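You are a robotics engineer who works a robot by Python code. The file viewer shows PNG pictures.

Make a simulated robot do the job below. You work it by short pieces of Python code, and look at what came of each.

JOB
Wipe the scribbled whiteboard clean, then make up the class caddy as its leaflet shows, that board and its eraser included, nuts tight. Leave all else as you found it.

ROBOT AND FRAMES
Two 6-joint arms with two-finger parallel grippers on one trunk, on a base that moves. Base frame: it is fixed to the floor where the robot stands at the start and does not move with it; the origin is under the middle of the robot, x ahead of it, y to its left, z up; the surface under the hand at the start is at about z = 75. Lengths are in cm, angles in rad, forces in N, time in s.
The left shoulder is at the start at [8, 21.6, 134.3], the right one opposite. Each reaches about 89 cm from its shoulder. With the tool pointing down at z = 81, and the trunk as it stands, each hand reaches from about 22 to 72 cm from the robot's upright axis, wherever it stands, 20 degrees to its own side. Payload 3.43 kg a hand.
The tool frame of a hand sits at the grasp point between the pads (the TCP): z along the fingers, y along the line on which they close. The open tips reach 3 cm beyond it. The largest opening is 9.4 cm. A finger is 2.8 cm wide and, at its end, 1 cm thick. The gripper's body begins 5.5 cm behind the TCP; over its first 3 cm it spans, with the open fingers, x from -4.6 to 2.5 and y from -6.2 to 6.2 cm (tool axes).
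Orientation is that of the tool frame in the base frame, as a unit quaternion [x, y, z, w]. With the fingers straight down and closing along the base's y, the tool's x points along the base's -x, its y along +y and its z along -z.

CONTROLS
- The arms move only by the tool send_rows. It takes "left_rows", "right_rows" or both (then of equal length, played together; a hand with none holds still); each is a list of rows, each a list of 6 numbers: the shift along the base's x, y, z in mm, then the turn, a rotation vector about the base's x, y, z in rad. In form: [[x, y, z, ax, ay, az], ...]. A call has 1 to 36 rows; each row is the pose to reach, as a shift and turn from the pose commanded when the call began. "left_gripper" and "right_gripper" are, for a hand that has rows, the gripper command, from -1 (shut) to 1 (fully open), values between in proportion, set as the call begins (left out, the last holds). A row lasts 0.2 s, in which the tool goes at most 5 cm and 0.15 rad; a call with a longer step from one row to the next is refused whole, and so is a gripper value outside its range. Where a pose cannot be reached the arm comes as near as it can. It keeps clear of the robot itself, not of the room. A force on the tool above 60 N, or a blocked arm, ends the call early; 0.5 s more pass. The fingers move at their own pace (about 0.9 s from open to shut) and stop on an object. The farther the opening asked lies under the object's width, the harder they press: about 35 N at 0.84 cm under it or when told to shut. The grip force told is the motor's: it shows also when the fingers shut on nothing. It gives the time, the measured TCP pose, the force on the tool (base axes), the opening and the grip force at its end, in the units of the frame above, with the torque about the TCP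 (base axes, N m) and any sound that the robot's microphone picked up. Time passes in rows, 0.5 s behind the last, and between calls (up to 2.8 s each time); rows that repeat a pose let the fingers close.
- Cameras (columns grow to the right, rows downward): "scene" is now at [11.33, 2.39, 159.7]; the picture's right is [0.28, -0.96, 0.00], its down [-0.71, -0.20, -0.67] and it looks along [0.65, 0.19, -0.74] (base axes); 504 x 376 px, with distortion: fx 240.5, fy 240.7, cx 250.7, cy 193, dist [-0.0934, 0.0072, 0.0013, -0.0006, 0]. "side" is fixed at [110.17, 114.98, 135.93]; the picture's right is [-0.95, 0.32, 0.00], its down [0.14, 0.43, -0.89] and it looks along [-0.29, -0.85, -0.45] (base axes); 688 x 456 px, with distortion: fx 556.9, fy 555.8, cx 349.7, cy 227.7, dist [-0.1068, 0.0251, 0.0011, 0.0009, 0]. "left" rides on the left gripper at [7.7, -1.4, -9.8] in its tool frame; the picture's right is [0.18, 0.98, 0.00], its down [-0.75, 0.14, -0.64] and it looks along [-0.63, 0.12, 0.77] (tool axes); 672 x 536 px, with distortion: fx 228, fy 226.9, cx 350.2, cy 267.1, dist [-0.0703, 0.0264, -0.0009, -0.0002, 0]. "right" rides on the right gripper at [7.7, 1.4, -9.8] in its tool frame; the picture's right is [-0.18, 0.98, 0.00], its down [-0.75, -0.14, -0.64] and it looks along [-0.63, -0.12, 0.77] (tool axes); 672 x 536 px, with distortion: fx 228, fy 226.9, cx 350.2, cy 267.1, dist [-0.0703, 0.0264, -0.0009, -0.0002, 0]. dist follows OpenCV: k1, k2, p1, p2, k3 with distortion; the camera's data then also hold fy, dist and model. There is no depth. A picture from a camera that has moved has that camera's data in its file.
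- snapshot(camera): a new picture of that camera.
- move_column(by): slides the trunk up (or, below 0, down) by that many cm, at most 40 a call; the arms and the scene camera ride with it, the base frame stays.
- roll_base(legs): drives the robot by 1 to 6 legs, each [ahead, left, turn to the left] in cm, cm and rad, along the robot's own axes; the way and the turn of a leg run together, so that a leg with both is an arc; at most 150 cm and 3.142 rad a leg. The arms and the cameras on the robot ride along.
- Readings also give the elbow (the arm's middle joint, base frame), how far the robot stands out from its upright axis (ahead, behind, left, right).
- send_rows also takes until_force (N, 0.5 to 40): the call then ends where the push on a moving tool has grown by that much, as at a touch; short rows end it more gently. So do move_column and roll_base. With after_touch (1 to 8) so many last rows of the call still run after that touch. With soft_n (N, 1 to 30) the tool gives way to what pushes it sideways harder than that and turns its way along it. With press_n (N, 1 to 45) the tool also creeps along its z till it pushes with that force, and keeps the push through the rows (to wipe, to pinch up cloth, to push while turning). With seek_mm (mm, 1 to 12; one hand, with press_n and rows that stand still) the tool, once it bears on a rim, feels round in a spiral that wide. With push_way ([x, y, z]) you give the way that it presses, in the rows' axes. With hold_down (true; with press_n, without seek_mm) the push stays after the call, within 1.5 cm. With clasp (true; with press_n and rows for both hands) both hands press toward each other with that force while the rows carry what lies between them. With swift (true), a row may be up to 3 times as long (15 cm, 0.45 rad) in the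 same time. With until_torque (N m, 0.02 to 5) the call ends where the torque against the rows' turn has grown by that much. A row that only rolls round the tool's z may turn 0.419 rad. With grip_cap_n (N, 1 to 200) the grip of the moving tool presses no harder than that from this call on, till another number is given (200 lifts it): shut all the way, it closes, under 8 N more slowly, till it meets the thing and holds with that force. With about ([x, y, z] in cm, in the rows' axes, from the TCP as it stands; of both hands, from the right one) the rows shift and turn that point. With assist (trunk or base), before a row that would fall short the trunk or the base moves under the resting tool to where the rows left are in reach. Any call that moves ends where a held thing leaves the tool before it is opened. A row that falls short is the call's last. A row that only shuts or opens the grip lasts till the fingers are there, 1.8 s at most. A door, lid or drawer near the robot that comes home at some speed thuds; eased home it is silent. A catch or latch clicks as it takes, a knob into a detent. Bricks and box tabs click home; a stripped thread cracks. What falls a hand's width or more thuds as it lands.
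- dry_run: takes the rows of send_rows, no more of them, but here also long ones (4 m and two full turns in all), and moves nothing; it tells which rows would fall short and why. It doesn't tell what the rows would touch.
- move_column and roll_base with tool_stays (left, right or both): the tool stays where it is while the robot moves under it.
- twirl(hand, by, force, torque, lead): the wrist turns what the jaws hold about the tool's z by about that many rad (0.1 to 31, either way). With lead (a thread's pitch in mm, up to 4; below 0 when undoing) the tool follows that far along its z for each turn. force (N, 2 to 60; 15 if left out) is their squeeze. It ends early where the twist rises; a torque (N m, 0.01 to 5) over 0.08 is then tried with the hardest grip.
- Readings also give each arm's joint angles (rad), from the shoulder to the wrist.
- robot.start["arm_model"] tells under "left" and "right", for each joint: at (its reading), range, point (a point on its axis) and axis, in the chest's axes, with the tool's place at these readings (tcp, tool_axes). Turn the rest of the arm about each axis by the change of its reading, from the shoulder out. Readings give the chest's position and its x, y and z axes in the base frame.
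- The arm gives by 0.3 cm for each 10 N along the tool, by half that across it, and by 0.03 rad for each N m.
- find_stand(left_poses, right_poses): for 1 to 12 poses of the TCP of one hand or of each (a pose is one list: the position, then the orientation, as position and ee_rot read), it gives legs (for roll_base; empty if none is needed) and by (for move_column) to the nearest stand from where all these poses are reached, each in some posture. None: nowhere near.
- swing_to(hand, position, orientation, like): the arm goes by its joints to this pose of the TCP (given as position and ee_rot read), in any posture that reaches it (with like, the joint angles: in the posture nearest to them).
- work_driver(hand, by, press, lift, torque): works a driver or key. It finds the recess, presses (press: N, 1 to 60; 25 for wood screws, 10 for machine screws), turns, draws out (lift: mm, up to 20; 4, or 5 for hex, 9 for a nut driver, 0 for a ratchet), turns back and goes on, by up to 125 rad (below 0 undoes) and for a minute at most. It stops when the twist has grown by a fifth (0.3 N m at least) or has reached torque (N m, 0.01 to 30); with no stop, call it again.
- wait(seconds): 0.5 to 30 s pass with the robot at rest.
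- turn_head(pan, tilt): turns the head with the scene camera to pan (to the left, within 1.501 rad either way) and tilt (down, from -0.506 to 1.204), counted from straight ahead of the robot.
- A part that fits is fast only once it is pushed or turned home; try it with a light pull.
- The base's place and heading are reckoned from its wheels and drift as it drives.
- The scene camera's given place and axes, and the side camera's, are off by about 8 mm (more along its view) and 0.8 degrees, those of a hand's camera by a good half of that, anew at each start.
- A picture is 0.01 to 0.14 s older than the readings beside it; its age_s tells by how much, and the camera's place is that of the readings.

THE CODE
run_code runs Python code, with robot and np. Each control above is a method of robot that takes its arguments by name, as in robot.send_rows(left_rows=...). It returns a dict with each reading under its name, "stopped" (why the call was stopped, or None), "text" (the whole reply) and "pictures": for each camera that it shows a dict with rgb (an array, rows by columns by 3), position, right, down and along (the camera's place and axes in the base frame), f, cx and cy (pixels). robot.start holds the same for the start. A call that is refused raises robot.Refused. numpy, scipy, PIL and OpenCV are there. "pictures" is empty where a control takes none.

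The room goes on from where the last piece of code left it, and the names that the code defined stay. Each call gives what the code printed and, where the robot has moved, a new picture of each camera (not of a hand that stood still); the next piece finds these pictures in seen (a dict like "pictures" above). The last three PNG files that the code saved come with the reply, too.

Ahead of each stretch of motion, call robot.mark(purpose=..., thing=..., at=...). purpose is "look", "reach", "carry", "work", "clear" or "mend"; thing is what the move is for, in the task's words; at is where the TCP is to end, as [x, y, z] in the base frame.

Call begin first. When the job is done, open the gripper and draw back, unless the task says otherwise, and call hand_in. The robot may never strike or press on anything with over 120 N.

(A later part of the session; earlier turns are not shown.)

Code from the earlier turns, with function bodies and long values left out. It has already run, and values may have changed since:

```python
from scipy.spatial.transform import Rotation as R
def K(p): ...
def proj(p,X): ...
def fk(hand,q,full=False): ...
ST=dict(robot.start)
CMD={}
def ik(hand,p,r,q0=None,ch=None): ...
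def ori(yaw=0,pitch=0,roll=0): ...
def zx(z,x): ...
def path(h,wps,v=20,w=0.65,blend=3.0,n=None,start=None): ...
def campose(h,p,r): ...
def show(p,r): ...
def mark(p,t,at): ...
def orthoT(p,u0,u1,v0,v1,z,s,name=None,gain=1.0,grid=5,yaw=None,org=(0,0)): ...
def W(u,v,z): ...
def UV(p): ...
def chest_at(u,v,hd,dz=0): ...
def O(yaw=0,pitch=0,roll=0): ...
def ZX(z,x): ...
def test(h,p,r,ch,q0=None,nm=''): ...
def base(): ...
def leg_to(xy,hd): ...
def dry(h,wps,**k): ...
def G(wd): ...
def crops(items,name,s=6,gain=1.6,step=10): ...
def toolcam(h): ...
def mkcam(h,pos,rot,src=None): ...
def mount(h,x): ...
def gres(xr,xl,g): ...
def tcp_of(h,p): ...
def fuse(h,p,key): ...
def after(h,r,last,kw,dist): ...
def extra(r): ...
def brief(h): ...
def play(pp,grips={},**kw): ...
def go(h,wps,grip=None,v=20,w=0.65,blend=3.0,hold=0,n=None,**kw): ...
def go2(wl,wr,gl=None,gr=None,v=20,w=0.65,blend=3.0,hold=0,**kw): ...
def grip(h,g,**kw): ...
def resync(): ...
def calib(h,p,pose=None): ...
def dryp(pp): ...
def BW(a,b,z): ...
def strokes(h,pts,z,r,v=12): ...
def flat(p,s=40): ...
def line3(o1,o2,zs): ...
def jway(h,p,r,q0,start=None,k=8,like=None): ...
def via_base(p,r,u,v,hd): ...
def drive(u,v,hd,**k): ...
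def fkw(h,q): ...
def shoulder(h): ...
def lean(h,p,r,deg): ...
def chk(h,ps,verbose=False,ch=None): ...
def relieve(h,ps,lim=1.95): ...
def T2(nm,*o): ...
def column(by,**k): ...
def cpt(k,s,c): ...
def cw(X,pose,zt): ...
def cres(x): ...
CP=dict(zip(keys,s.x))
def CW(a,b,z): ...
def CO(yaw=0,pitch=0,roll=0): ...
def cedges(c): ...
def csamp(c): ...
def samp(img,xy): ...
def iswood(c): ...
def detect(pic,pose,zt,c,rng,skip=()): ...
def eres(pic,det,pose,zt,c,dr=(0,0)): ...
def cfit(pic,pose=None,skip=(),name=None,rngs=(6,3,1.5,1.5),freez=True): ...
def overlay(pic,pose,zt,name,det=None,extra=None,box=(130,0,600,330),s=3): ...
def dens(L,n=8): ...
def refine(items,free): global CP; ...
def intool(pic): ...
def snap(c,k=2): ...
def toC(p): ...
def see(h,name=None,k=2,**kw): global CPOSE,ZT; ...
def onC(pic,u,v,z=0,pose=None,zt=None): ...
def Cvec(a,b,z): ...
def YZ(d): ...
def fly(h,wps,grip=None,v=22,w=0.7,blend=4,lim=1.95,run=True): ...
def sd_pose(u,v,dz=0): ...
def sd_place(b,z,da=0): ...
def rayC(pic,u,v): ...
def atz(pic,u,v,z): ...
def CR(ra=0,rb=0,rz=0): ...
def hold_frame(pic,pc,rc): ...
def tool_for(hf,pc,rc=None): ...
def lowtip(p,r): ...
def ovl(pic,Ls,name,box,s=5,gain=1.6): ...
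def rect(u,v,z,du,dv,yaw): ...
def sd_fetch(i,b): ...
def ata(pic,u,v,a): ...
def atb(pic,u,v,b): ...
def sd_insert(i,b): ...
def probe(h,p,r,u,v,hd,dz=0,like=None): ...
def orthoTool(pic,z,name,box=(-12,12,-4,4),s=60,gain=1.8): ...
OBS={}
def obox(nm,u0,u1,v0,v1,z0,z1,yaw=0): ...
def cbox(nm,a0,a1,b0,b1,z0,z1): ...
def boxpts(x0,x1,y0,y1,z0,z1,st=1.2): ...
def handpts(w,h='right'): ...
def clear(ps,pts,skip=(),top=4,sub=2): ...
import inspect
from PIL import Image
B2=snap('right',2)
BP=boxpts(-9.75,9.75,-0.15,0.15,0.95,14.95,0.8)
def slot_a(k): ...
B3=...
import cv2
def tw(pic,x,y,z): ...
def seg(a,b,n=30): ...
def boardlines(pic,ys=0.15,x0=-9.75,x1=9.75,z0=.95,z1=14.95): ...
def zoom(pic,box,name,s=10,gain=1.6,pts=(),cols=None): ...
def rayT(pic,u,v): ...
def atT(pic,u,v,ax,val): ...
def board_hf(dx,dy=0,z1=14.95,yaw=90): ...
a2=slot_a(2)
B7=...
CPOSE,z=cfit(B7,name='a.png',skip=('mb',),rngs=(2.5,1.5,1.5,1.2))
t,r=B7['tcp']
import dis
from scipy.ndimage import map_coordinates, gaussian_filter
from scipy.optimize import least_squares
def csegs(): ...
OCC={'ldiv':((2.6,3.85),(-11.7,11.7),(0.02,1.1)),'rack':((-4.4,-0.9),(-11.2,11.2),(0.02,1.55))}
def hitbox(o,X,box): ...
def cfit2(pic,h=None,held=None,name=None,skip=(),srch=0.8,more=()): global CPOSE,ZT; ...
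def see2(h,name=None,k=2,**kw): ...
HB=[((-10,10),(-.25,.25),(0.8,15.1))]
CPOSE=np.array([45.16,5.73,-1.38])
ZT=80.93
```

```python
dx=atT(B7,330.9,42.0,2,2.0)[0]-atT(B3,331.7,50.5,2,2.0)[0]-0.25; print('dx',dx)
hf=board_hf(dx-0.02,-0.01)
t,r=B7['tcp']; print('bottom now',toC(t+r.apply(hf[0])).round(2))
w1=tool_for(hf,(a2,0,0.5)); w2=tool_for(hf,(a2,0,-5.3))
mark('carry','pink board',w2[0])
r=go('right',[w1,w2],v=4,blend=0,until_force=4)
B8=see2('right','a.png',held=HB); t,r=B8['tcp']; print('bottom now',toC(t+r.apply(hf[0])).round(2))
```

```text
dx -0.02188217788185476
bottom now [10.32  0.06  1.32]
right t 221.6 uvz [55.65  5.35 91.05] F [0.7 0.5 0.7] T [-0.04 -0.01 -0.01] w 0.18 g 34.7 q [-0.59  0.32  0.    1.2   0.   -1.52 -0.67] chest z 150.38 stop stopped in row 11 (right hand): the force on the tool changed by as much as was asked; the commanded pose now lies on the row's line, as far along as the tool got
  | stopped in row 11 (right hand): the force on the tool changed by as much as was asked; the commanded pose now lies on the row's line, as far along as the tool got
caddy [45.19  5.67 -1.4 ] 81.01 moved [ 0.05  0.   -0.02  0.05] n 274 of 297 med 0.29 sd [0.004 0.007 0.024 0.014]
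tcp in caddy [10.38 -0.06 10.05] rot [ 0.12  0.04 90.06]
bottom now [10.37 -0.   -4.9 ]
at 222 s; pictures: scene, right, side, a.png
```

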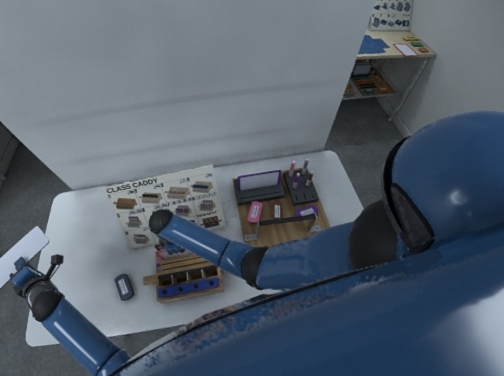

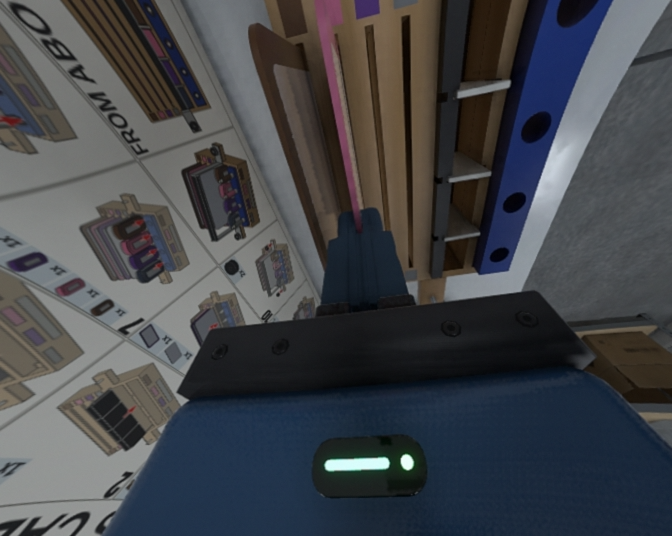

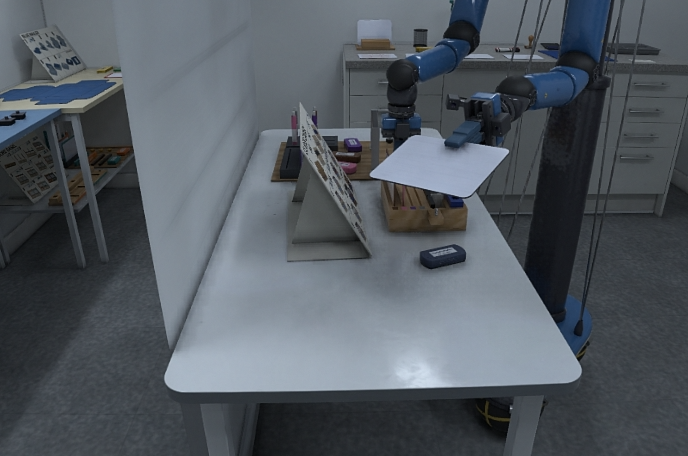

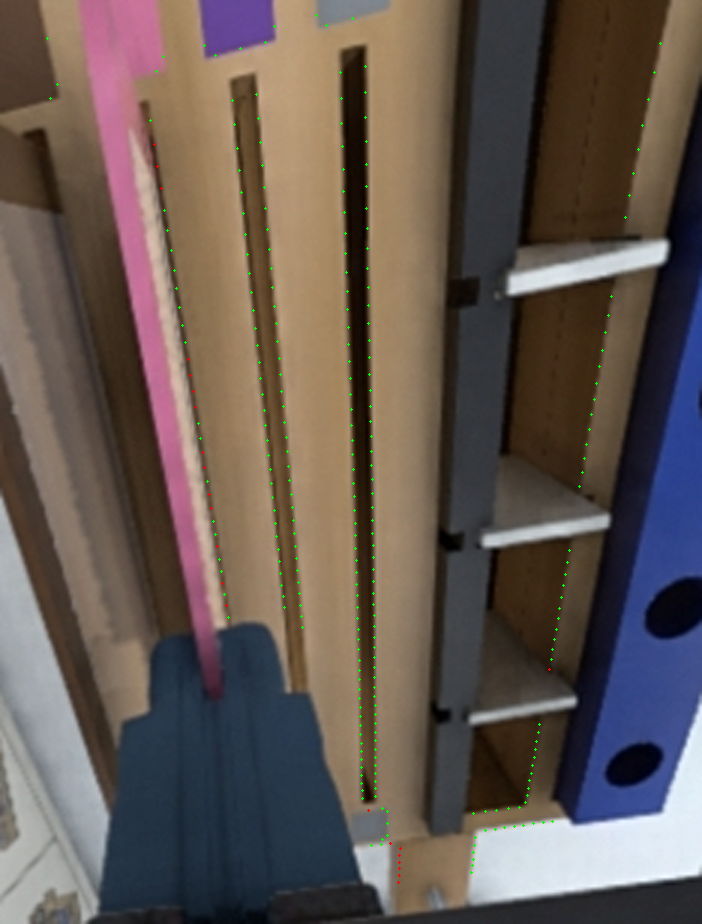

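```python
cbox('s_pink',a2-0.3,a2+0.3,-9.8,9.8,0,9.05); OCC['pink']=((a2-.55,a2+.55),(-9.95,9.95),(-1,9.1))
mark('clear','pink board',CMD['right'][0]+[0,0,4])
r=grip('right',G(1.4))
p0,r0=CMD['right']
wps=[(p0+[0,0,5],r0),(W(64,-13,97),O(88)),(W(78,-28.5,97.5),O(88)),(W(81.2,-30.65,94.3),O(88))]
ps=relieve('right',path('right',wps,22,0.7,3)); c=clear(ps[2:-2],handpts(1.4))
if c>2:
    mark('reach','purple board',W(81.2,-30.65,90.8))
    r=fly('right',wps,blend=3)
    B9=snap('right',2)
    orthoT(B9,76,88,-44,-18,89.8,40,'b.png',gain=1.6,grid=1); print(UV(B9['tcp'][0]))
```

```text
right t 222.7 uvz [55.48  5.09 91.05] F [0.4 0.  0.3] T [ 0.02 -0.01 -0.01] w 1.39 g 0.0 q [-0.6   0.31  0.    1.2   0.   -1.52 -0.67] chest z 150.39 stop None
clear [('s_pink', (3.16, 0)), ('s_brown', (3.28, 0)), ('b_purple', (3.82, 9)), ('leaflet', (5.13, 6))]
dry 14 every row is in reach
right t 226.1 uvz [ 81.06 -30.6   94.34] F [-0.6 -0.7 -0.1] T [-0.03 -0.01 -0.01] w 1.39 g 0.0 q [ 0.29  0.63  0.    0.78  0.   -1.42 -1.54] chest z 150.39 stop None
[ 81.123 -30.611  94.281]
at 226 s; pictures: scene, right, side, b.png
```

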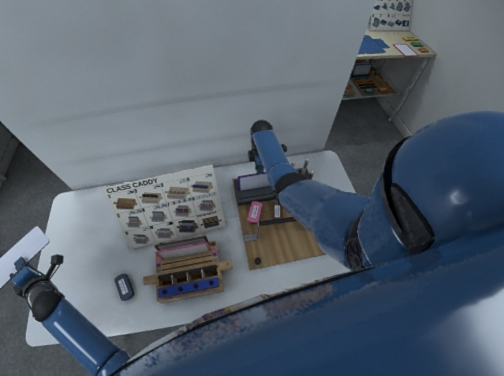

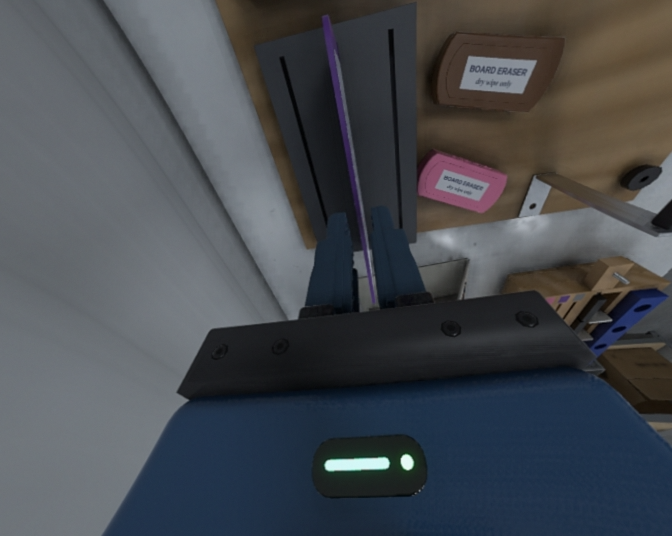

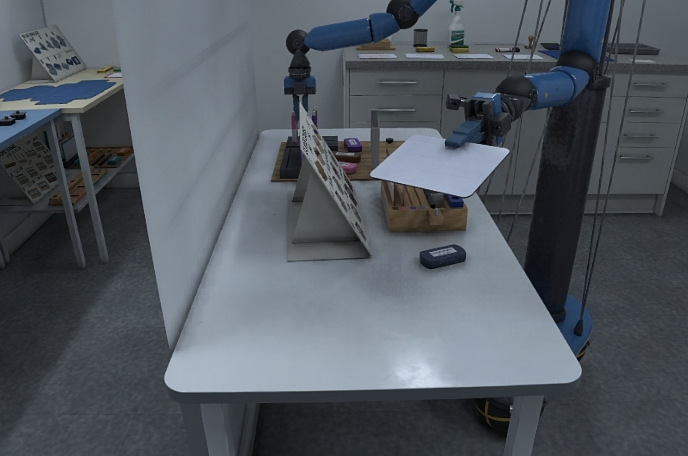

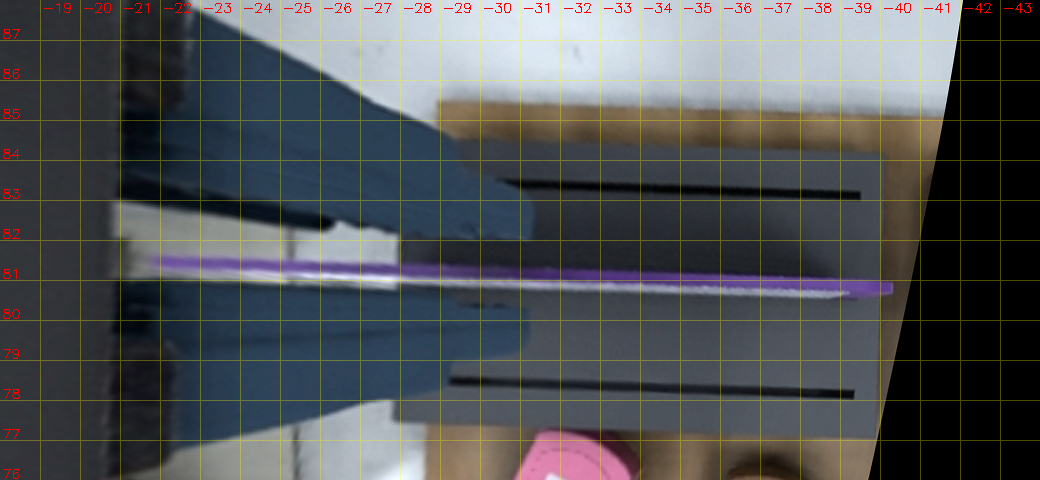

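```python
pg=W(81.15,-30.75,90.75)
r=go('right',[(pg,O(88))],v=10)
r=grip('right',-1)
assert 0.12<ST['right_gripper_width']<0.4 and np.linalg.norm(ST['right_wrist_force'])<5
del OBS['b_purple']
a1=slot_a(1); p0,r0=CMD['right']; tgt=CW(a1,0,14.95+1.6)
wps=[(p0+[0,0,6.5],r0),(W(69.5,-29,106),O(88)),(W(60,-11,107.2),CO(90)),(CW(a1-2.0,-2.5,26.4),CO(90)),(CW(a1-1.6,0,23),CO(90)),(CW(a1-0.2,0,17.9),CO(90)),(tgt,CO(90))]
ps=relieve('right',path('right',wps,20,0.7,2.5))
c1=clear(ps[2:-2],BP,top=6); print([UV(p).round(1).tolist() for p,r in ps[:4]])
if c1>1.7 and dryp({'right':ps}):
    mark('carry','purple board',CW(a1,0,10))
    r=play({'right':ps})
    B10=see2('right','a.png',held=HB)
    sl=np.r_[seg(CW(a1-.246,-9.92,0),CW(a1-.246,9.92,0),60),seg(CW(a1-.246,-9.92,0),CW(a1+.246,-9.92,0),4)]
    i1=zoom(B10,(305,0,365,100),None,10,pts=boardlines(B10)+[sl]); i2=zoom(B10,(325,130,385,230),None,10,pts=boardlines(B10)+[sl])
    Image.fromarray(np.hstack([i1,i2])).save('b.png')
```

```text
right t 227.3 uvz [ 81.11 -30.73  90.68] F [-0.1 -1.5  0. ] T [-0.03 -0.02 -0.02] w 1.39 g 0.1 q [ 0.29  0.7   0.    0.54  0.   -1.24 -1.54] chest z 150.39 stop None
right t 228.1 uvz [ 81.13 -30.71  90.64] F [ 0.6  1.2 -0.7] T [-0.01 -0.    0.06] w 0.22 g 35.4 q [ 0.29  0.7   0.    0.54  0.   -1.23 -1.54] chest z 150.39 stop None
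lean [0. 0. 0. 0. 1. 3. 6. 8. 8. 9. 9. 9. 9. 9. 9. 8. 4. 2. 0. 0.]
clear [('s_pink', (1.8, 13)), ('s_brown', (2.35, 12)), ('leaflet', (3.74, 5)), ('hlegL', (4.32, 8)), ('brack', (4.47, 0)), ('hbar', (4.55, 8))]
[[81.1, -30.7, 91.6], [81.1, -30.7, 94.4], [80.1, -30.6, 97.7], [77.3, -30.2, 100.1]]
dry 20 every row is in reach
right t 232.5 uvz [53.52  5.35 97.49] F [ 0.1  0.3 -0.5] T [ 0.02  0.01 -0.02] w 0.21 g 35.2 q [-0.63  0.27  0.    1.47  0.   -1.74 -0.63] chest z 150.39 stop None
caddy [45.12  5.65 -1.44] 80.95 moved [-0.07 -0.02 -0.03 -0.06] n 291 of 307 med 0.19 sd [0.005 0.006 0.03  0.014]
tcp in caddy [ 8.31 -0.01 16.52] rot [ 0.36  0.07 89.84]
at 233 s; pictures: scene, right, side, a.png, b.png
```

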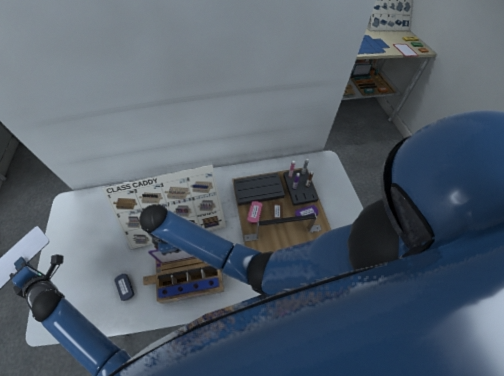

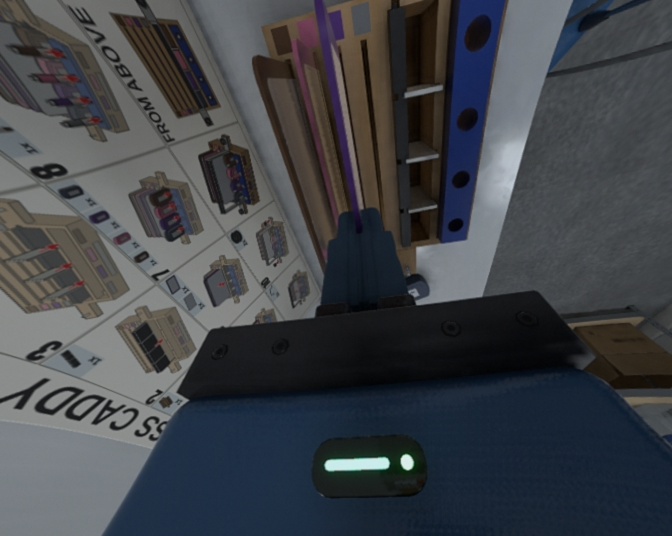

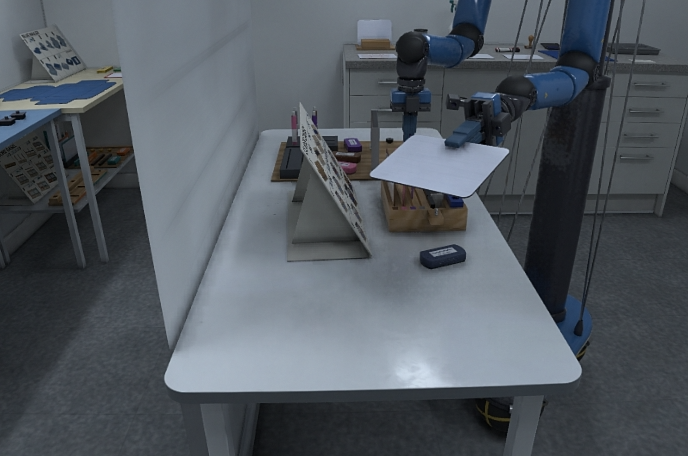

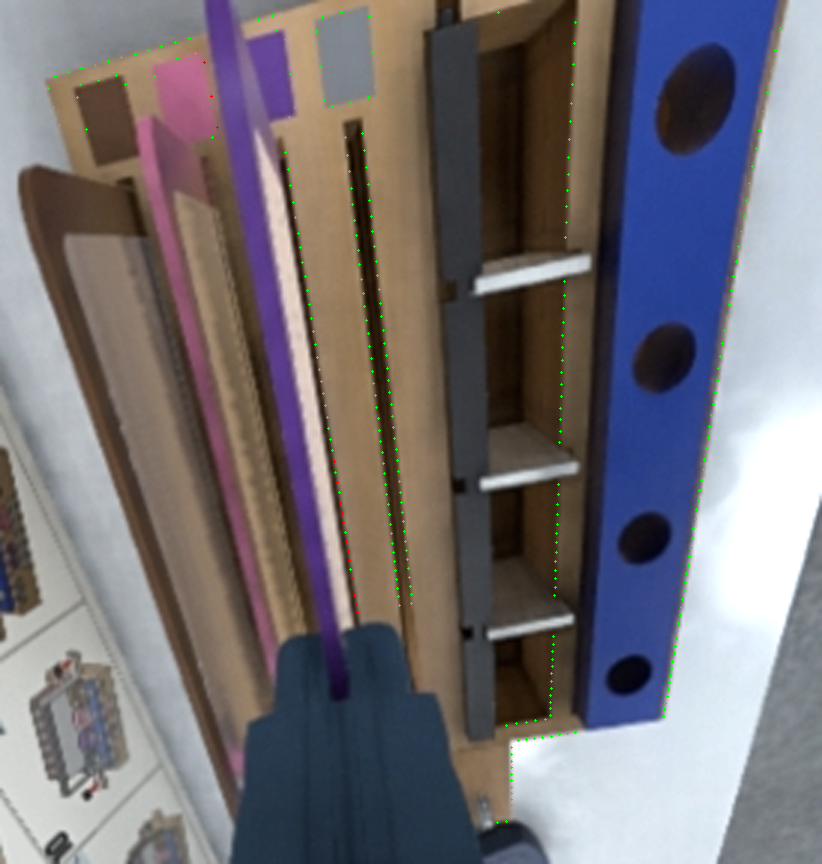

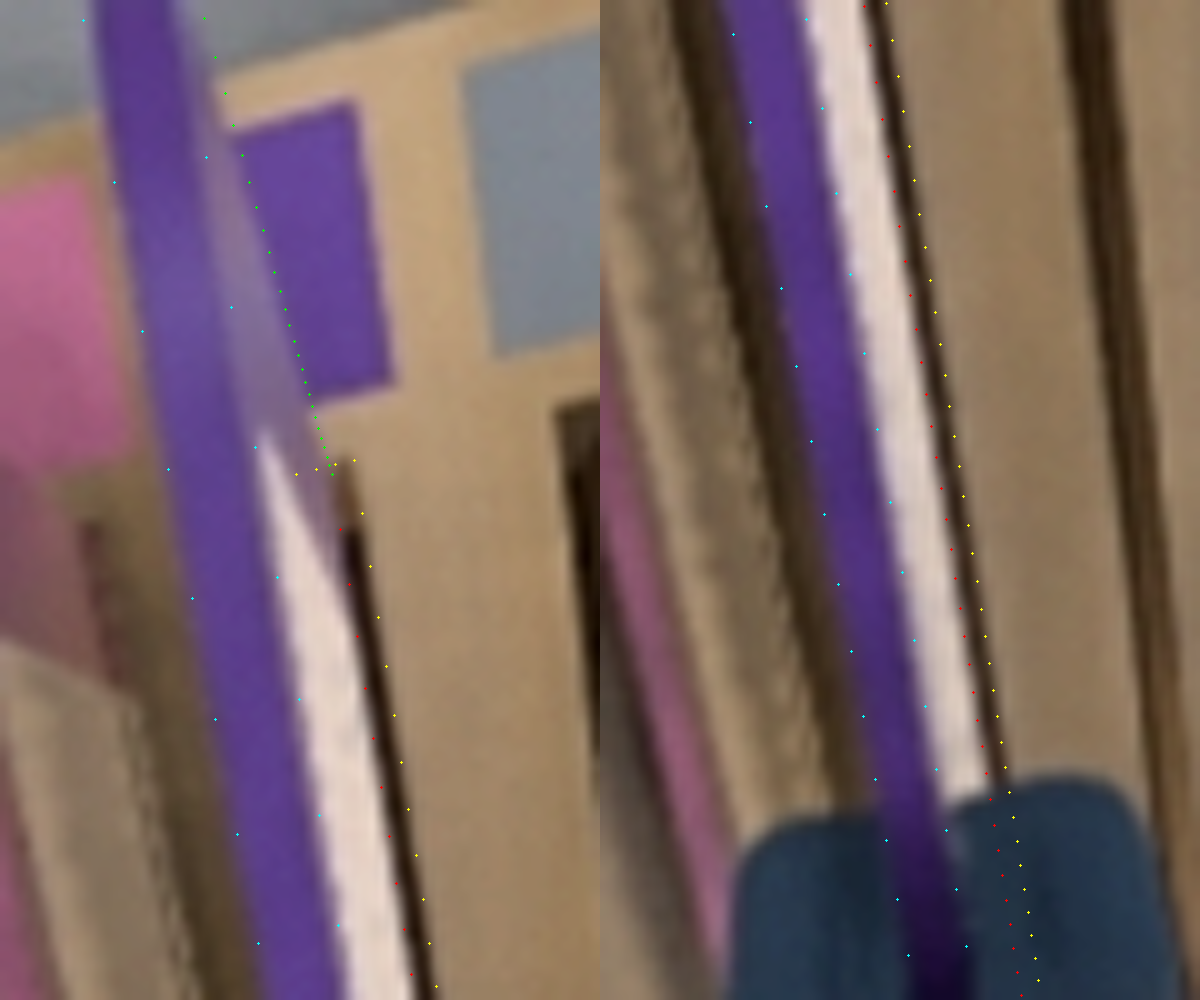

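```python
dx=atT(B10,330.9,42.4,2,2.0)[0]-atT(B3,331.7,50.5,2,2.0)[0]-0.25; print('dx',dx)
hf=board_hf(dx-0.02,-0.01)
t,r=B10['tcp']; print('bottom now',toC(t+r.apply(hf[0])).round(2))
w1=tool_for(hf,(a1,0,0.6)); w2=tool_for(hf,(a1,0,-5.3))
r=go('right',[w1,w2],v=4,blend=0,until_force=4)
B11=see2('right','a.png',held=HB); t,r=B11['tcp']; print('bottom now',toC(t+r.apply(hf[0])).round(2))
```

```text
dx -0.03215643311247973
bottom now [8.25 0.08 1.57]
right t 236.3 uvz [53.16  5.48 90.84] F [0.3 1.  1.1] T [ 0.21 -0.02  0.03] w 0.21 g 35.0 q [-0.64  0.28  0.    1.25 -0.   -1.53 -0.63] chest z 150.38 stop stopped in row 11 (right hand): the force on the tool changed by as much as was asked; the commanded pose now lies on the row's line, as far along as the tool got
  | stopped in row 11 (right hand): the force on the tool changed by as much as was asked; the commanded pose now lies on the row's line, as far along as the tool got
caddy [45.12  5.65 -1.44] 80.95 moved [ 0. -0. -0. -0.] n 139 of 140 med 0.3 sd [0.007 6.111 0.046 0.025]
tcp in caddy [8.03 0.04 9.92] rot [-0.23 -0.06 90.17]
bottom now [ 8.09  0.06 -5.03]
at 236 s; pictures: scene, right, side, a.png
```

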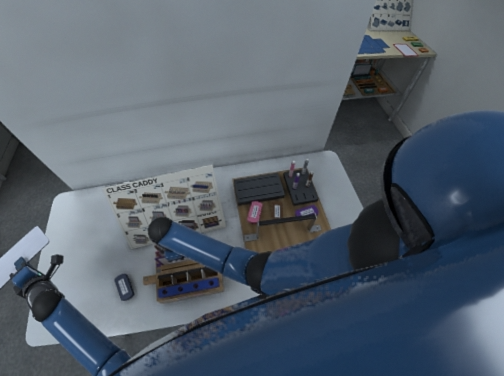

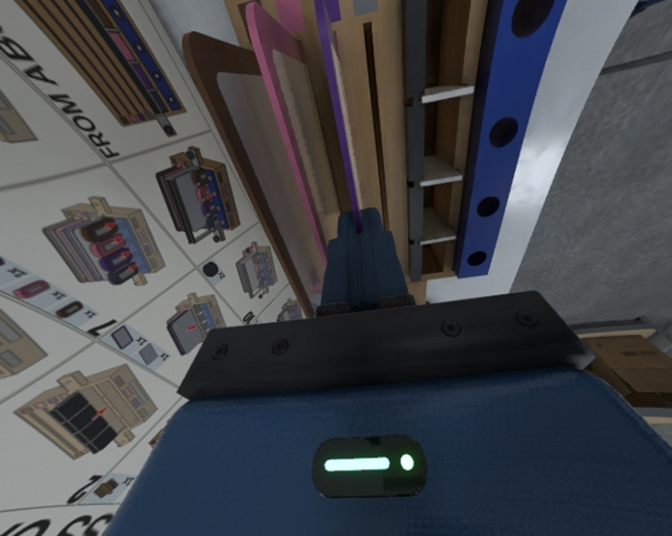

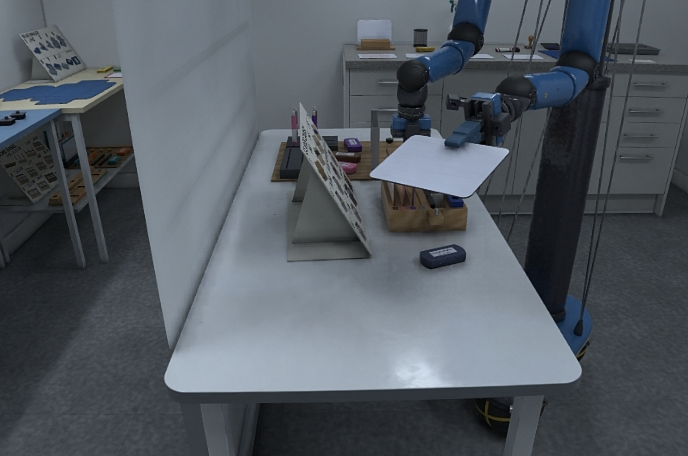

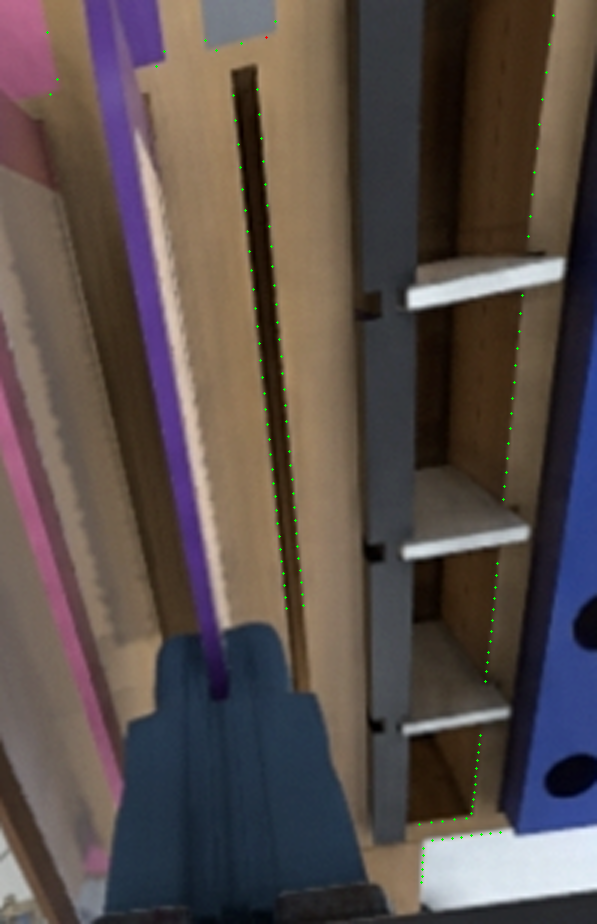

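```python
import types
# fix the fit's start at zero
_ls=least_squares
def least_squares(f,x0,**k):
    r=_ls(lambda y:f(y-1.0),np.array(x0,float)+1.0,**k); r.x=r.x-1.0; return r
am=robot.start['arm_model']
for h in am:
    js=am[h]['joints'] if isinstance(am[h],dict) and 'joints' in am[h] else am[h]
    print(h, [ (j['range']) for j in js] if isinstance(js,list) else js.keys())
print(ST['chest position'], [k for k in ST.keys()])
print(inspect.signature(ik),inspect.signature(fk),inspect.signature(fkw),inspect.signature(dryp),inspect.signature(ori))
print(O(0,30).apply([0,0,1]),UV(O(0,30).apply([0,0,1])),UV(O(0,30).apply([1,0,0])),UV(O(0,0,30).apply([0,0,1])),UV(O(0,0,30).apply([1,0,0])))
hp=handpts(5,'left'); print(hp.min(0),hp.max(0),len(hp))
for pic,nm in((B2,'a.png'),(B9,'b.png')):
    orthoT(pic,58,78,-42,-20,78.05,45,nm,gain=1.6,grid=1)
```

```text
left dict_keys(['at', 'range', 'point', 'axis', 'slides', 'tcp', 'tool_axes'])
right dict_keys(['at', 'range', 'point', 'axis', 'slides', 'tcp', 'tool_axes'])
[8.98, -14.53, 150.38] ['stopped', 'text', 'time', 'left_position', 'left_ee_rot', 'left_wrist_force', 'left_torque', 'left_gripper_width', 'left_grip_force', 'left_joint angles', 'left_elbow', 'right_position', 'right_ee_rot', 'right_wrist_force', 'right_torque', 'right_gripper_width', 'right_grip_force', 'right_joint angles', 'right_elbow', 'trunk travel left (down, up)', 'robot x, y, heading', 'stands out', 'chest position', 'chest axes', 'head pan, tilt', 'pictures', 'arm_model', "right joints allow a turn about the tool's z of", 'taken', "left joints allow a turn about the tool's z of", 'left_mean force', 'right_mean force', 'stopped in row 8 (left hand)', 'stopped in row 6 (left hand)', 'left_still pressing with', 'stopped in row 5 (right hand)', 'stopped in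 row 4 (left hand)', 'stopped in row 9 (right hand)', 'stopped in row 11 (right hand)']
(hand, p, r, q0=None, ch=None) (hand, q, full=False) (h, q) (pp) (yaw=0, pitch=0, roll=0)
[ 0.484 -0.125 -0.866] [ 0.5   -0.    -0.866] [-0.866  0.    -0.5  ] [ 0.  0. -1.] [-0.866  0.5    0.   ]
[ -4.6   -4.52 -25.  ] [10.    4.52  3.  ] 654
at 236 s; pictures: a.png, b.png
```

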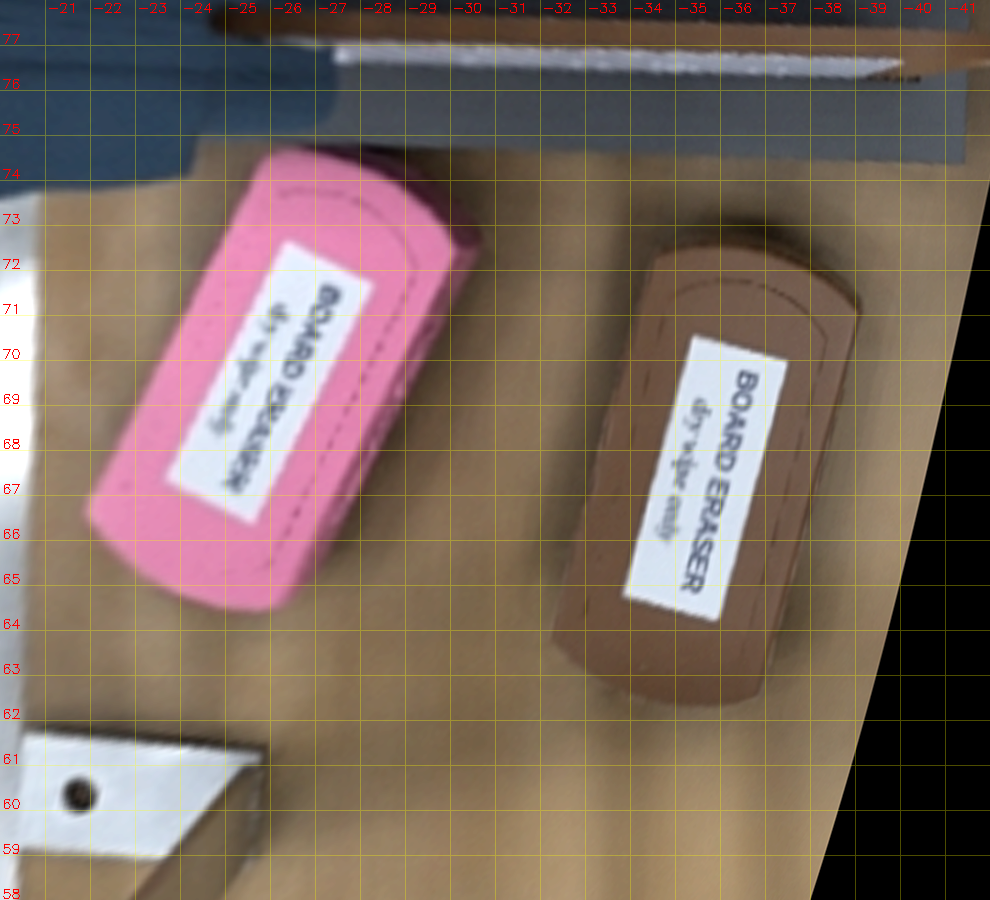

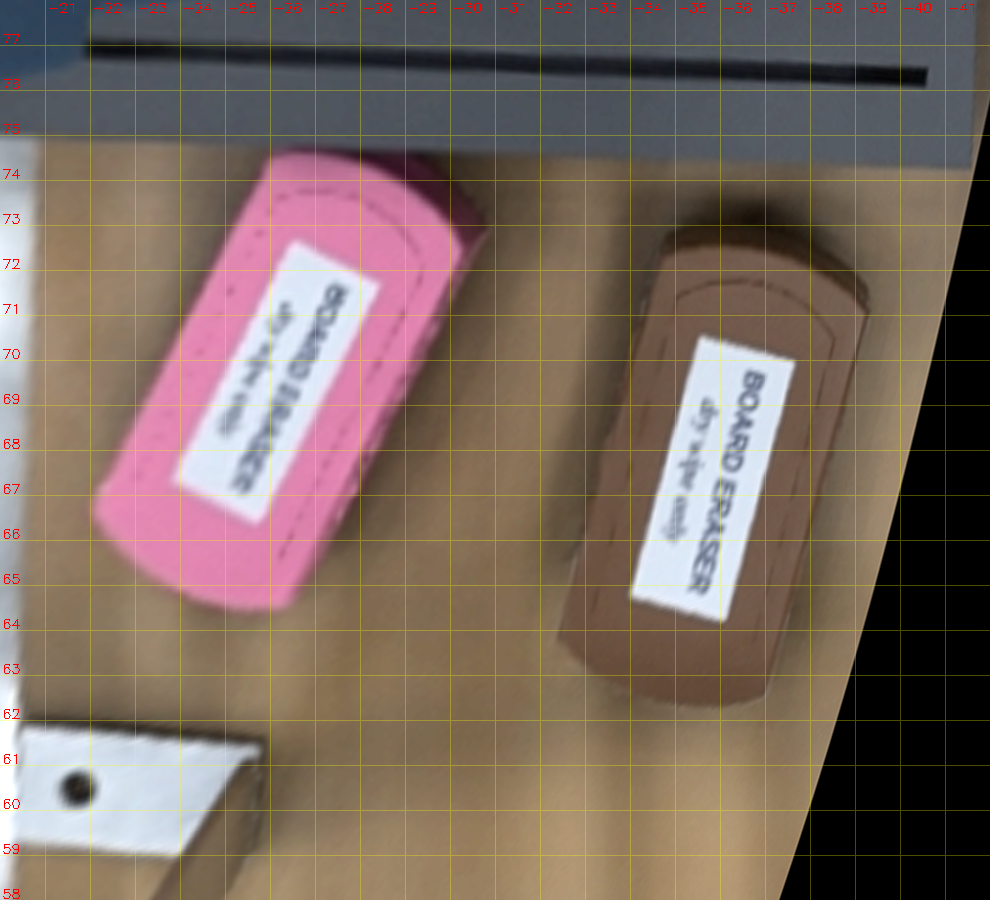

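```python
print(np.round(am['left']['range'],2).tolist(),np.round(am['right']['range'],2).tolist())
RNG={h:np.array(am[h]['range'],float) for h in('left','right')}
cbox('s_purple',a1-0.3,a1+0.3,-9.8,9.8,0,9.05); a0=slot_a(0); cbox('s_plain',a0-0.3,a0+0.3,-9.8,9.8,0,9.05)
ER={'pink':(69.5,-26.1,-26.8),'brown':(67.4,-35.75,-15),'purple':(63.9,-48.8,-83)}
EL=5.1
def okq(h,q,m=0.12): 
    return all(RNG[h][i,0]+m<q[i]<RNG[h][i,1]-m for i in(0,1,3,4,5,6))
qp,e=ik('right',W(67.4,-35.75,79.35),O(-15),np.array([0.2,0.3,0,1.0,0,-1.3,0.2])); print('pick',qp.round(2),e)
qi={}
for sg,yw,j7 in((-1,-90,-1.3),(1,90,1.8)):
    qi[sg],e=ik('left',CW(1.3,-2.84,6),CO(yw),np.array([-0.5,0,0,1.5,0,-1.5,j7])); print('ins',sg,qi[sg].round(2),e)
def left_from_right(pr,rr,es,ns,xc=0.0,zc=2.45,depth=2.5):
    e1=rr.apply([es,0,0]); n=rr.apply([0,0,-1]); c=pr+rr.apply([xc,0,zc]); z=-e1; y=ns*n; x=np.cross(y,z)
    return c+e1*(EL-depth+3),R.from_matrix(np.c_[x,y,z])
import itertools,time
res=[]; t0=time.time(); wq=np.array([2,2,0,1.5,1,1,0.6])
for (u,v,z),yaw,pit,es in itertools.product([(44,-12,96),(48,-14,97),(52,-14,100),(44,-6,96),(42,-16,94),(48,-8,99)],range(-120,91,15),range(-75,76,15),(1,-1)):
    rr=O(yaw,pit); pr=W(u,v,z)
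    if rr.apply([es,0,0])[2]<-0.05: continue
    q,e=ik('right',pr,rr,qp)
    if e>.03 or not okq('right',q): continue
    for ns in(-1,1):
        pl,rl=left_from_right(pr,rr,es,ns)
        if UV(rl.apply([0,0,1]))[1]>0.3: continue
        ql,e=ik('left',pl,rl,qi[ns])
        if e>.03 or not okq('left',ql): continue
        res.append((np.linalg.norm((q-qp)*wq)+np.linalg.norm((ql-qi[ns])*wq),(u,v,z),yaw,pit,es,ns,q,ql))
    if time.time()-t0>100: print('timeout');break
res.sort(key=lambda x:x[0])
seenk=set()
for x in res:
    k=(x[2],x[4],x[5])
    if k in seenk: continue
    seenk.add(k); print(round(x[0],2),x[1:6],x[6].round(2),x[7].round(2))
    if len(seenk)>16: break
```

```text
[[-1.87, 1.87], [-1.15, 2.16], [0.0, 0.0], [0.03, 2.57], [-2.86, 2.86], [-2.01, 2.01], [-3.0, 3.0]] [[-1.87, 1.87], [-1.15, 2.16], [0.0, 0.0], [0.03, 2.57], [-2.86, 2.86], [-2.01, 2.01], [-3.0, 3.0]]
pick [ 0.41  0.32  0.    0.8   0.   -1.12  0.13] 2.2888358140081224e-14
ins -1 [-0.53 -0.04  0.    1.52 -0.   -1.48 -1.35] 1.0864935245424374e-12
ins 1 [-0.53 -0.04  0.    1.52 -0.   -1.48  1.8 ] 5.767931143860113e-13
at 236 s; pictures: none, as the robot has not moved
```

```python
for h in('left','right'):
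    m=am[h]; print(h,np.round(m['at'],3),np.round(m['point'],2).tolist(),np.round(m['axis'],2).tolist(),m['tcp'],np.round(m['tool_axes'],2).tolist())
rr=O(-60,30); pr=W(48,-14,97); print(ik('right',pr,rr,qp))
pl,rl=left_from_right(pr,rr,-1,-1); print(UV(pl),UV(rl.apply([0,0,1])),ik('left',pl,rl,qi[-1]))
rr=O(-60,0); print(ik('right',pr,rr,qp)); pl,rl=left_from_right(pr,rr,1,-1); print(UV(pl),UV(rl.apply([0,0,1])),ik('left',pl,rl,qi[-1]), len(res))
```

```text
left [ 0.445  0.364  0.     1.549  0.    -1.913 -0.445] [[7.96, 21.55, 10.21], [7.97, 21.55, 0.02], [11.46, 23.22, -10.13], [22.75, 28.6, -32.52], [32.51, 33.26, -32.59], [50.86, 42.01, -25.33], [50.87, 42.01, -32.33]] [[-0.0, -0.0, 1.0], [0.43, -0.9, 0.0], [0.0, 0.0, 0.0], [0.43, -0.9, 0.0], [-0.85, -0.41, -0.34], [0.43, -0.9, 0.0], [-0.0, -0.0, 1.0]] [50.87, 42.02, -45.83] [[-1.0, 0.0, -0.0], [0.0, 1.0, 0.0], [0.0, 0.0, -1.0]]
right [-0.381  0.447  0.     1.554  0.    -2.001  0.381] [[7.96, -21.58, 10.21], [7.97, -21.57, 0.02], [12.34, -19.83, -9.78], [25.63, -14.5, -31.05], [35.63, -10.5, -30.18], [53.85, -3.2, -21.17], [53.85, -3.2, -28.17]] [[0.0, 0.0, -1.0], [0.37, -0.93, 0.0], [0.0, 0.0, 0.0], [0.37, -0.93, 0.0], [0.84, 0.34, 0.42], [0.37, -0.93, 0.0], [0.0, 0.0, -1.0]] [53.86, -3.2, -41.67] [[-1.0, 0.0, -0.0], [0.0, 1.0, 0.0], [0.0, 0.0, -1.0]]
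(array([-0.723,  0.008,  0.   ,  1.566, -0.545, -1.964,  1.972]), 4.922747769190538)
[ 51.037 -19.261  97.678] [-0.433  0.75  -0.5  ] (array([-1.071,  0.909,  0.   ,  0.218, -0.258, -1.912, -1.845]), 6.52784277676316)
(array([-0.356,  0.053,  0.   ,  1.566,  0.   , -1.899,  1.686]), 8.43042353714508)
[45.2  -9.15 94.55] [ 0.5   -0.866  0.   ] (array([-0.375, -0.22 ,  0.   ,  1.276,  1.862, -1.045, -0.584]), 0.8284782197490657) 0
at 236 s; pictures: none, as the robot has not moved
```

```python
def least_squares(f,x0,**k):
    if 'bounds' in k or 'loss' not in k: return _ls(f,x0,**k)
    r=_ls(lambda y:f(y-1.0),np.array(x0,float)+1.0,**k); r.x=r.x-1.0; return r
print(ik('right',CMD['right'][0],CMD['right'][1],qp), ST['right_joint angles'])
def search():
    res=[]; t0=time.time()
    for (u,v,z),yaw,pit,es in itertools.product([(44,-12,96),(48,-14,97),(52,-14,100),(44,-6,96),(48,-8,99)],range(-120,91,15),range(-75,76,15),(1,-1)):
        rr=O(yaw,pit); pr=W(u,v,z); e1=UV(rr.apply([es,0,0]))
        if e1[2]<-0.05 or e1[1]<-0.3: continue
        q,e=ik('right',pr,rr,qp)
        if e>.03 or not okq('right',q): continue
        for ns in(-1,1):
            pl,rl=left_from_right(pr,rr,es,ns)
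            ql,e=ik('left',pl,rl,qi[ns])
            if e>.03 or not okq('left',ql): continue
            res.append((np.linalg.norm((q-qp)*wq)+np.linalg.norm((ql-qi[ns])*wq),(u,v,z),yaw,pit,es,ns,q,ql))
        if time.time()-t0>100: print('timeout');break
    return sorted(res,key=lambda x:x[0])
res=search(); seenk=set()
for x in res:
    k=(x[2],x[4],x[5])
    if k in seenk: continue
    seenk.add(k); print(round(x[0],2),x[1:6],x[6].round(2),x[7].round(2))
    if len(seenk)>18: break
```

```text
(array([-0.641,  0.275,  0.   ,  1.251, -0.004, -1.525, -0.625]), 4.116197556971114e-14) [-0.641, 0.276, 0.0, 1.255, -0.003, -1.529, -0.627]
3.6 ((52, -14, 100), -75, -75, 1, -1) [ 0.37 -0.09  0.    1.5   1.24 -1.86  1.32] [-0.71  0.14  0.    1.85  0.21 -1.82  0.76]
3.65 ((48, -14, 97), -90, -75, 1, -1) [ 0.44 -0.3   0.    1.59  1.28 -1.64  1.26] [-0.72  0.07  0.    1.83  0.24 -1.79  0.51]
3.73 ((48, -8, 99), -60, -75, 1, -1) [ 0.12 -0.05  0.    1.43  1.23 -1.86  1.28] [-0.65 -0.07  0.    2.07  0.17 -1.78  0.94]
3.74 ((48, -14, 97), -105, -75, 1, -1) [ 0.45 -0.43  0.    1.68  1.35 -1.4   1.28] [-0.7   0.14  0.    1.76  0.27 -1.84  0.24]
3.75 ((52, -14, 100), 90, 60, -1, -1) [ 0.34 -0.26  0.    1.81  1.05 -1.61 -1.61] [-0.54  0.12  0.    1.77  0.51 -1.73  0.38]
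3.86 ((52, -14, 100), 75, 60, -1, -1) [ 0.32 -0.38  0.    1.91  1.04 -1.35 -1.5 ] [-0.53  0.23  0.    1.63  0.54 -1.83  0.13]
4.01 ((48, -14, 97), -120, -60, 1, -1) [ 0.21 -0.58  0.    1.92  1.09 -0.94  1.66] [-0.56  0.22  0.    1.55  0.53 -1.86 -0.11]
4.02 ((48, -14, 97), 60, 60, -1, -1) [ 0.21 -0.58  0.    1.92  1.09 -0.94 -1.48] [-0.56  0.22  0.    1.55  0.53 -1.86 -0.11]
4.08 ((44, -6, 96), -45, -60, 1, -1) [-0.09 -0.05  0.    1.5   0.97 -1.86  1.24] [-0.6  -0.43  0.    2.16  0.24 -1.27  1.09]
4.33 ((48, -14, 97), 90, 15, -1, 1) [-0.18 -0.3   0.    2.06  0.23 -1.63 -1.08] [-0.26  0.03  0.    1.24  1.31 -1.52  2.85]
4.43 ((48, -14, 97), 60, 30, -1, 1) [-0.13 -0.48  0.    2.11  0.32 -1.21 -0.68] [-0.38  0.34  0.    1.04  0.95 -1.83  2.75]
4.48 ((44, -6, 96), 75, 30, -1, 1) [-0.47 -0.4   0.    2.03  0.29 -1.19 -0.6 ] [-0.12  0.05  0.    1.4   0.97 -1.87  2.81]
4.48 ((48, -14, 97), -90, -15, 1, 1) [-0.18 -0.3   0.    2.06  0.23 -1.63  2.06] [-0.26  0.03  0.    1.24  1.31 -1.52  2.85]
4.69 ((44, -12, 96), -75, -15, 1, 1) [-0.32 -0.34  0.    2.05  0.25 -1.62  1.93] [-0.2  -0.25  0.    1.48  1.38 -1.32  2.85]
4.72 ((48, -14, 97), -120, -30, 1, 1) [-0.13 -0.48  0.    2.11  0.32 -1.21  2.46] [-0.38  0.34  0.    1.04  0.95 -1.83  2.75]
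4.76 ((52, -14, 100), -105, -15, 1, 1) [-0.14 -0.22  0.    2.08  0.2  -1.69  2.3 ] [-0.28  0.34  0.    0.93  1.24 -1.73  2.78]
4.79 ((44, -12, 96), -60, -15, 1, 1) [-0.3  -0.3   0.    2.02  0.26 -1.7   1.67] [-0.32 -0.41  0.    1.6   1.51 -0.96  2.85]
4.88 ((48, -14, 97), -45, -15, 1, 1) [-0.17 -0.19  0.    1.96  0.26 -1.85  1.3 ] [-0.69 -0.42  0.    1.64  1.76 -0.37  2.84]
5.02 ((48, -14, 97), 45, 30, -1, 1) [-0.27 -0.51  0.    2.13  0.13 -1.11 -0.26] [-0.44  0.58  0.    0.66  0.83 -1.89  2.51]
at 236 s; pictures: none, as the robot has not moved
```

```python
def allik(h,p,r):
    out=[]
    for j5 in(-2.5,-1.3,0,1.3,2.5):
        for j6 in(-1,0.7):
            for j7 in(-2.5,0,2.5):
                q,e=ik(h,p,r,np.array([0,0,0,1.3,j5,j6,j7]))
                if e<.02 and not any(np.abs(q-o).max()<.05 for o in out): out.append(q)
    return out
for phi in(30,45,55):
  for camtop in(False,True):
    rp=O(20,phi,180 if camtop else 0); z=rp.apply([0,0,1]); tip=W(49.3,31,76.4)-3.0*W(np.cos(np.radians(20)),np.sin(np.radians(20)),0)
    print(phi,'pick camtop',camtop,[q.round(2).tolist() for q in allik('left',tip-3*z,rp)])
    rq=CO(0,90-phi,0 if camtop else 180); z=rq.apply([0,0,1])
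    print('    place',[q.round(2).tolist() for q in allik('left',CW(1.3,8.52,3)-3*z,rq)])
```

```text
30 pick camtop False [[0.32, -0.12, 0.0, 1.24, 0.22, -0.62, -0.4]]
    place [[0.0, -0.43, 0.0, 1.44, -1.48, 0.27, -1.83], [-0.0, -0.43, 0.0, 1.43, 1.67, -0.27, 1.31]]
30 pick camtop True [[0.32, -0.12, 0.0, 1.24, 0.22, -0.62, 2.74]]
    place [[-0.0, -0.43, 0.0, 1.44, -1.48, 0.27, 1.32], [-0.0, -0.44, 0.0, 1.44, 1.67, -0.26, -1.83]]
45 pick camtop False [[0.38, -0.17, 0.0, 1.14, 0.83, -0.3, -1.03], [0.38, -0.17, 0.0, 1.14, -2.32, 0.3, 2.11]]
    place [[-0.07, -0.43, 0.0, 1.62, -2.75, 0.45, -0.53], [-0.07, -0.43, 0.0, 1.61, 0.4, -0.45, 2.61]]
45 pick camtop True [[0.38, -0.17, 0.0, 1.14, -2.32, 0.3, -1.03], [0.38, -0.17, 0.0, 1.14, 0.83, -0.3, 2.11]]
    place [[-0.07, -0.43, 0.0, 1.61, 0.4, -0.45, -0.53], [-0.07, -0.43, 0.0, 1.62, -2.75, 0.45, 2.61]]
55 pick camtop False [[0.42, -0.16, 0.0, 0.99, -1.26, 0.31, 1.03], [0.42, -0.16, 0.0, 0.99, 1.89, -0.31, -2.11]]
    place [[-0.11, -0.38, 0.0, 1.68, 0.18, -0.7, 2.84]]
55 pick camtop True [[0.43, -0.16, 0.0, 0.99, -1.26, 0.31, -2.11], [0.42, -0.16, 0.0, 0.99, 1.89, -0.31, 1.03]]
    place [[-0.11, -0.38, 0.0, 1.68, 0.18, -0.7, -0.3]]
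at 236 s; pictures: none, as the robot has not moved
```

```python
BPL=boxpts(-9.75,9.75,-0.15,0.15,0.45,14.5,0.8)
for k,(u,v,yw) in ER.items(): obox('e_'+k,u-5.1,u+5.1,v-2.5,v+2.5,75.75,78.1,yw)
obox('e_blue',49.3-5.1,49.3+5.1,31-2.5,31+2.5,75.05,77.4,20)
cbox('rack',-4.4,-0.9,-11.2,11.2,0,1.55)
print(UV(OBS['e_pink'][0]),OBS['e_pink'][2])
qL=np.array(ST['left_joint angles'])
wl=jway('left',CW(4.2,24,18.6),CO(-90),qL,k=6,like=np.array([0,0.1,0,1.5,0,-1.7,-1.7]))+[(CW(4.8,4,18.2),CO(-90)),(CW(a0-0.05,0,16.2),CO(-90))]
pl=relieve('left',path('left',wl,20,0.72,3))
clear(pl[:-2],BPL,skip=('s_plain',),top=5); clear(pl,handpts(.6,'left'),skip=('s_plain',))
print([UV(p).round(0).tolist() for p,r in pl])
p0,r0=CMD['right']
wr=[(p0+[0,0,5],r0),(W(59,-20,96.5),O(93)),(W(64.2,-46,96),O(97)),(W(64.2,-48.8,93.5),O(97))]
pr=relieve('right',path('right',wr,20,0.7,3)); clear(pr[2:],handpts(1.4))
print(len(pl),len(pr))
N=max(len(pl),len(pr)); pad=lambda ps,N:ps+[ps[-1]]*(N-len(ps))
dryp({'left':pad(pl,N),'right':pad(pr,N)})
```

```text
[ 69.5   -26.1    76.925] [5.1   2.5   1.175]
joints [ 0.5  -0.05  0.    1.71 -0.01 -0.34  1.51] -> [ 0.19  0.14  0.    1.7  -0.   -1.84 -2.07]
clear [('div', (1.93, 34)), ('stud1', (2.09, 34)), ('s_purple', (2.59, 34)), ('caddy', (3.16, 34)), ('ears', (3.16, 34))]
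clear [('s_purple', (4.2, 36)), ('s_pink', (5.02, 36)), ('s_brown', (6.59, 36)), ('div', (11.72, 36))]
[[52.0, 49.0, 108.0], [52.0, 48.0, 107.0], [53.0, 48.0, 107.0], [53.0, 47.0, 106.0], [53.0, 47.0, 105.0], [54.0, 46.0, 105.0], [54.0, 46.0, 104.0], [54.0, 45.0, 104.0], [54.0, 45.0, 103.0], [54.0, 44.0, 103.0], [54.0, 43.0, 102.0], [54.0, 43.0, 102.0], [54.0, 42.0, 101.0], [54.0, 41.0, 101.0], [54.0, 41.0, 100.0], [54.0, 40.0, 100.0], [54.0, 39.0, 100.0], [54.0, 38.0, 100.0], [54.0, 38.0, 99.0], [53.0, 37.0, 99.0], [53.0, 36.0, 99.0], [53.0, 35.0, 99.0], [52.0, 35.0, 99.0], [52.0, 34.0, 99.0], [52.0, 33.0, 99.0], [51.0, 32.0, 99.0], [51.0, 32.0, 99.0], [51.0, 31.0, 99.0], [50.0, 30.0, 99.0], [50.0, 28.0, 100.0], [50.0, 24.0, 99.0], [50.0, 20.0, 99.0], [50.0, 17.0, 99.0], [50.0, 13.0, 99.0], [50.0, 9.0, 99.0], [51.0, 6.0, 98.0], [51.0, 6.0, 97.0]]
clear [('s_pink', (2.82, 0)), ('s_purple', (2.88, 0)), ('s_plain', (2.97, 0)), ('s_brown', (3.17, 2))]
37 18
dry 37 left hand would fall short: row 24, 25, 26, 27, 28, 29, 30, 31, 32, 33, 34, 35, 36 (row 24: joint 6 at its end (1 is at the shoulder); short by 0.5 cm and 2.932 rad; no clear posture reaches the last pose from here; it does with the base -7.1 cm ahead and -7.1 to the left; with assist the robot looks for a place from which the rows are in reach)
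at 236 s; pictures: scene, side
```

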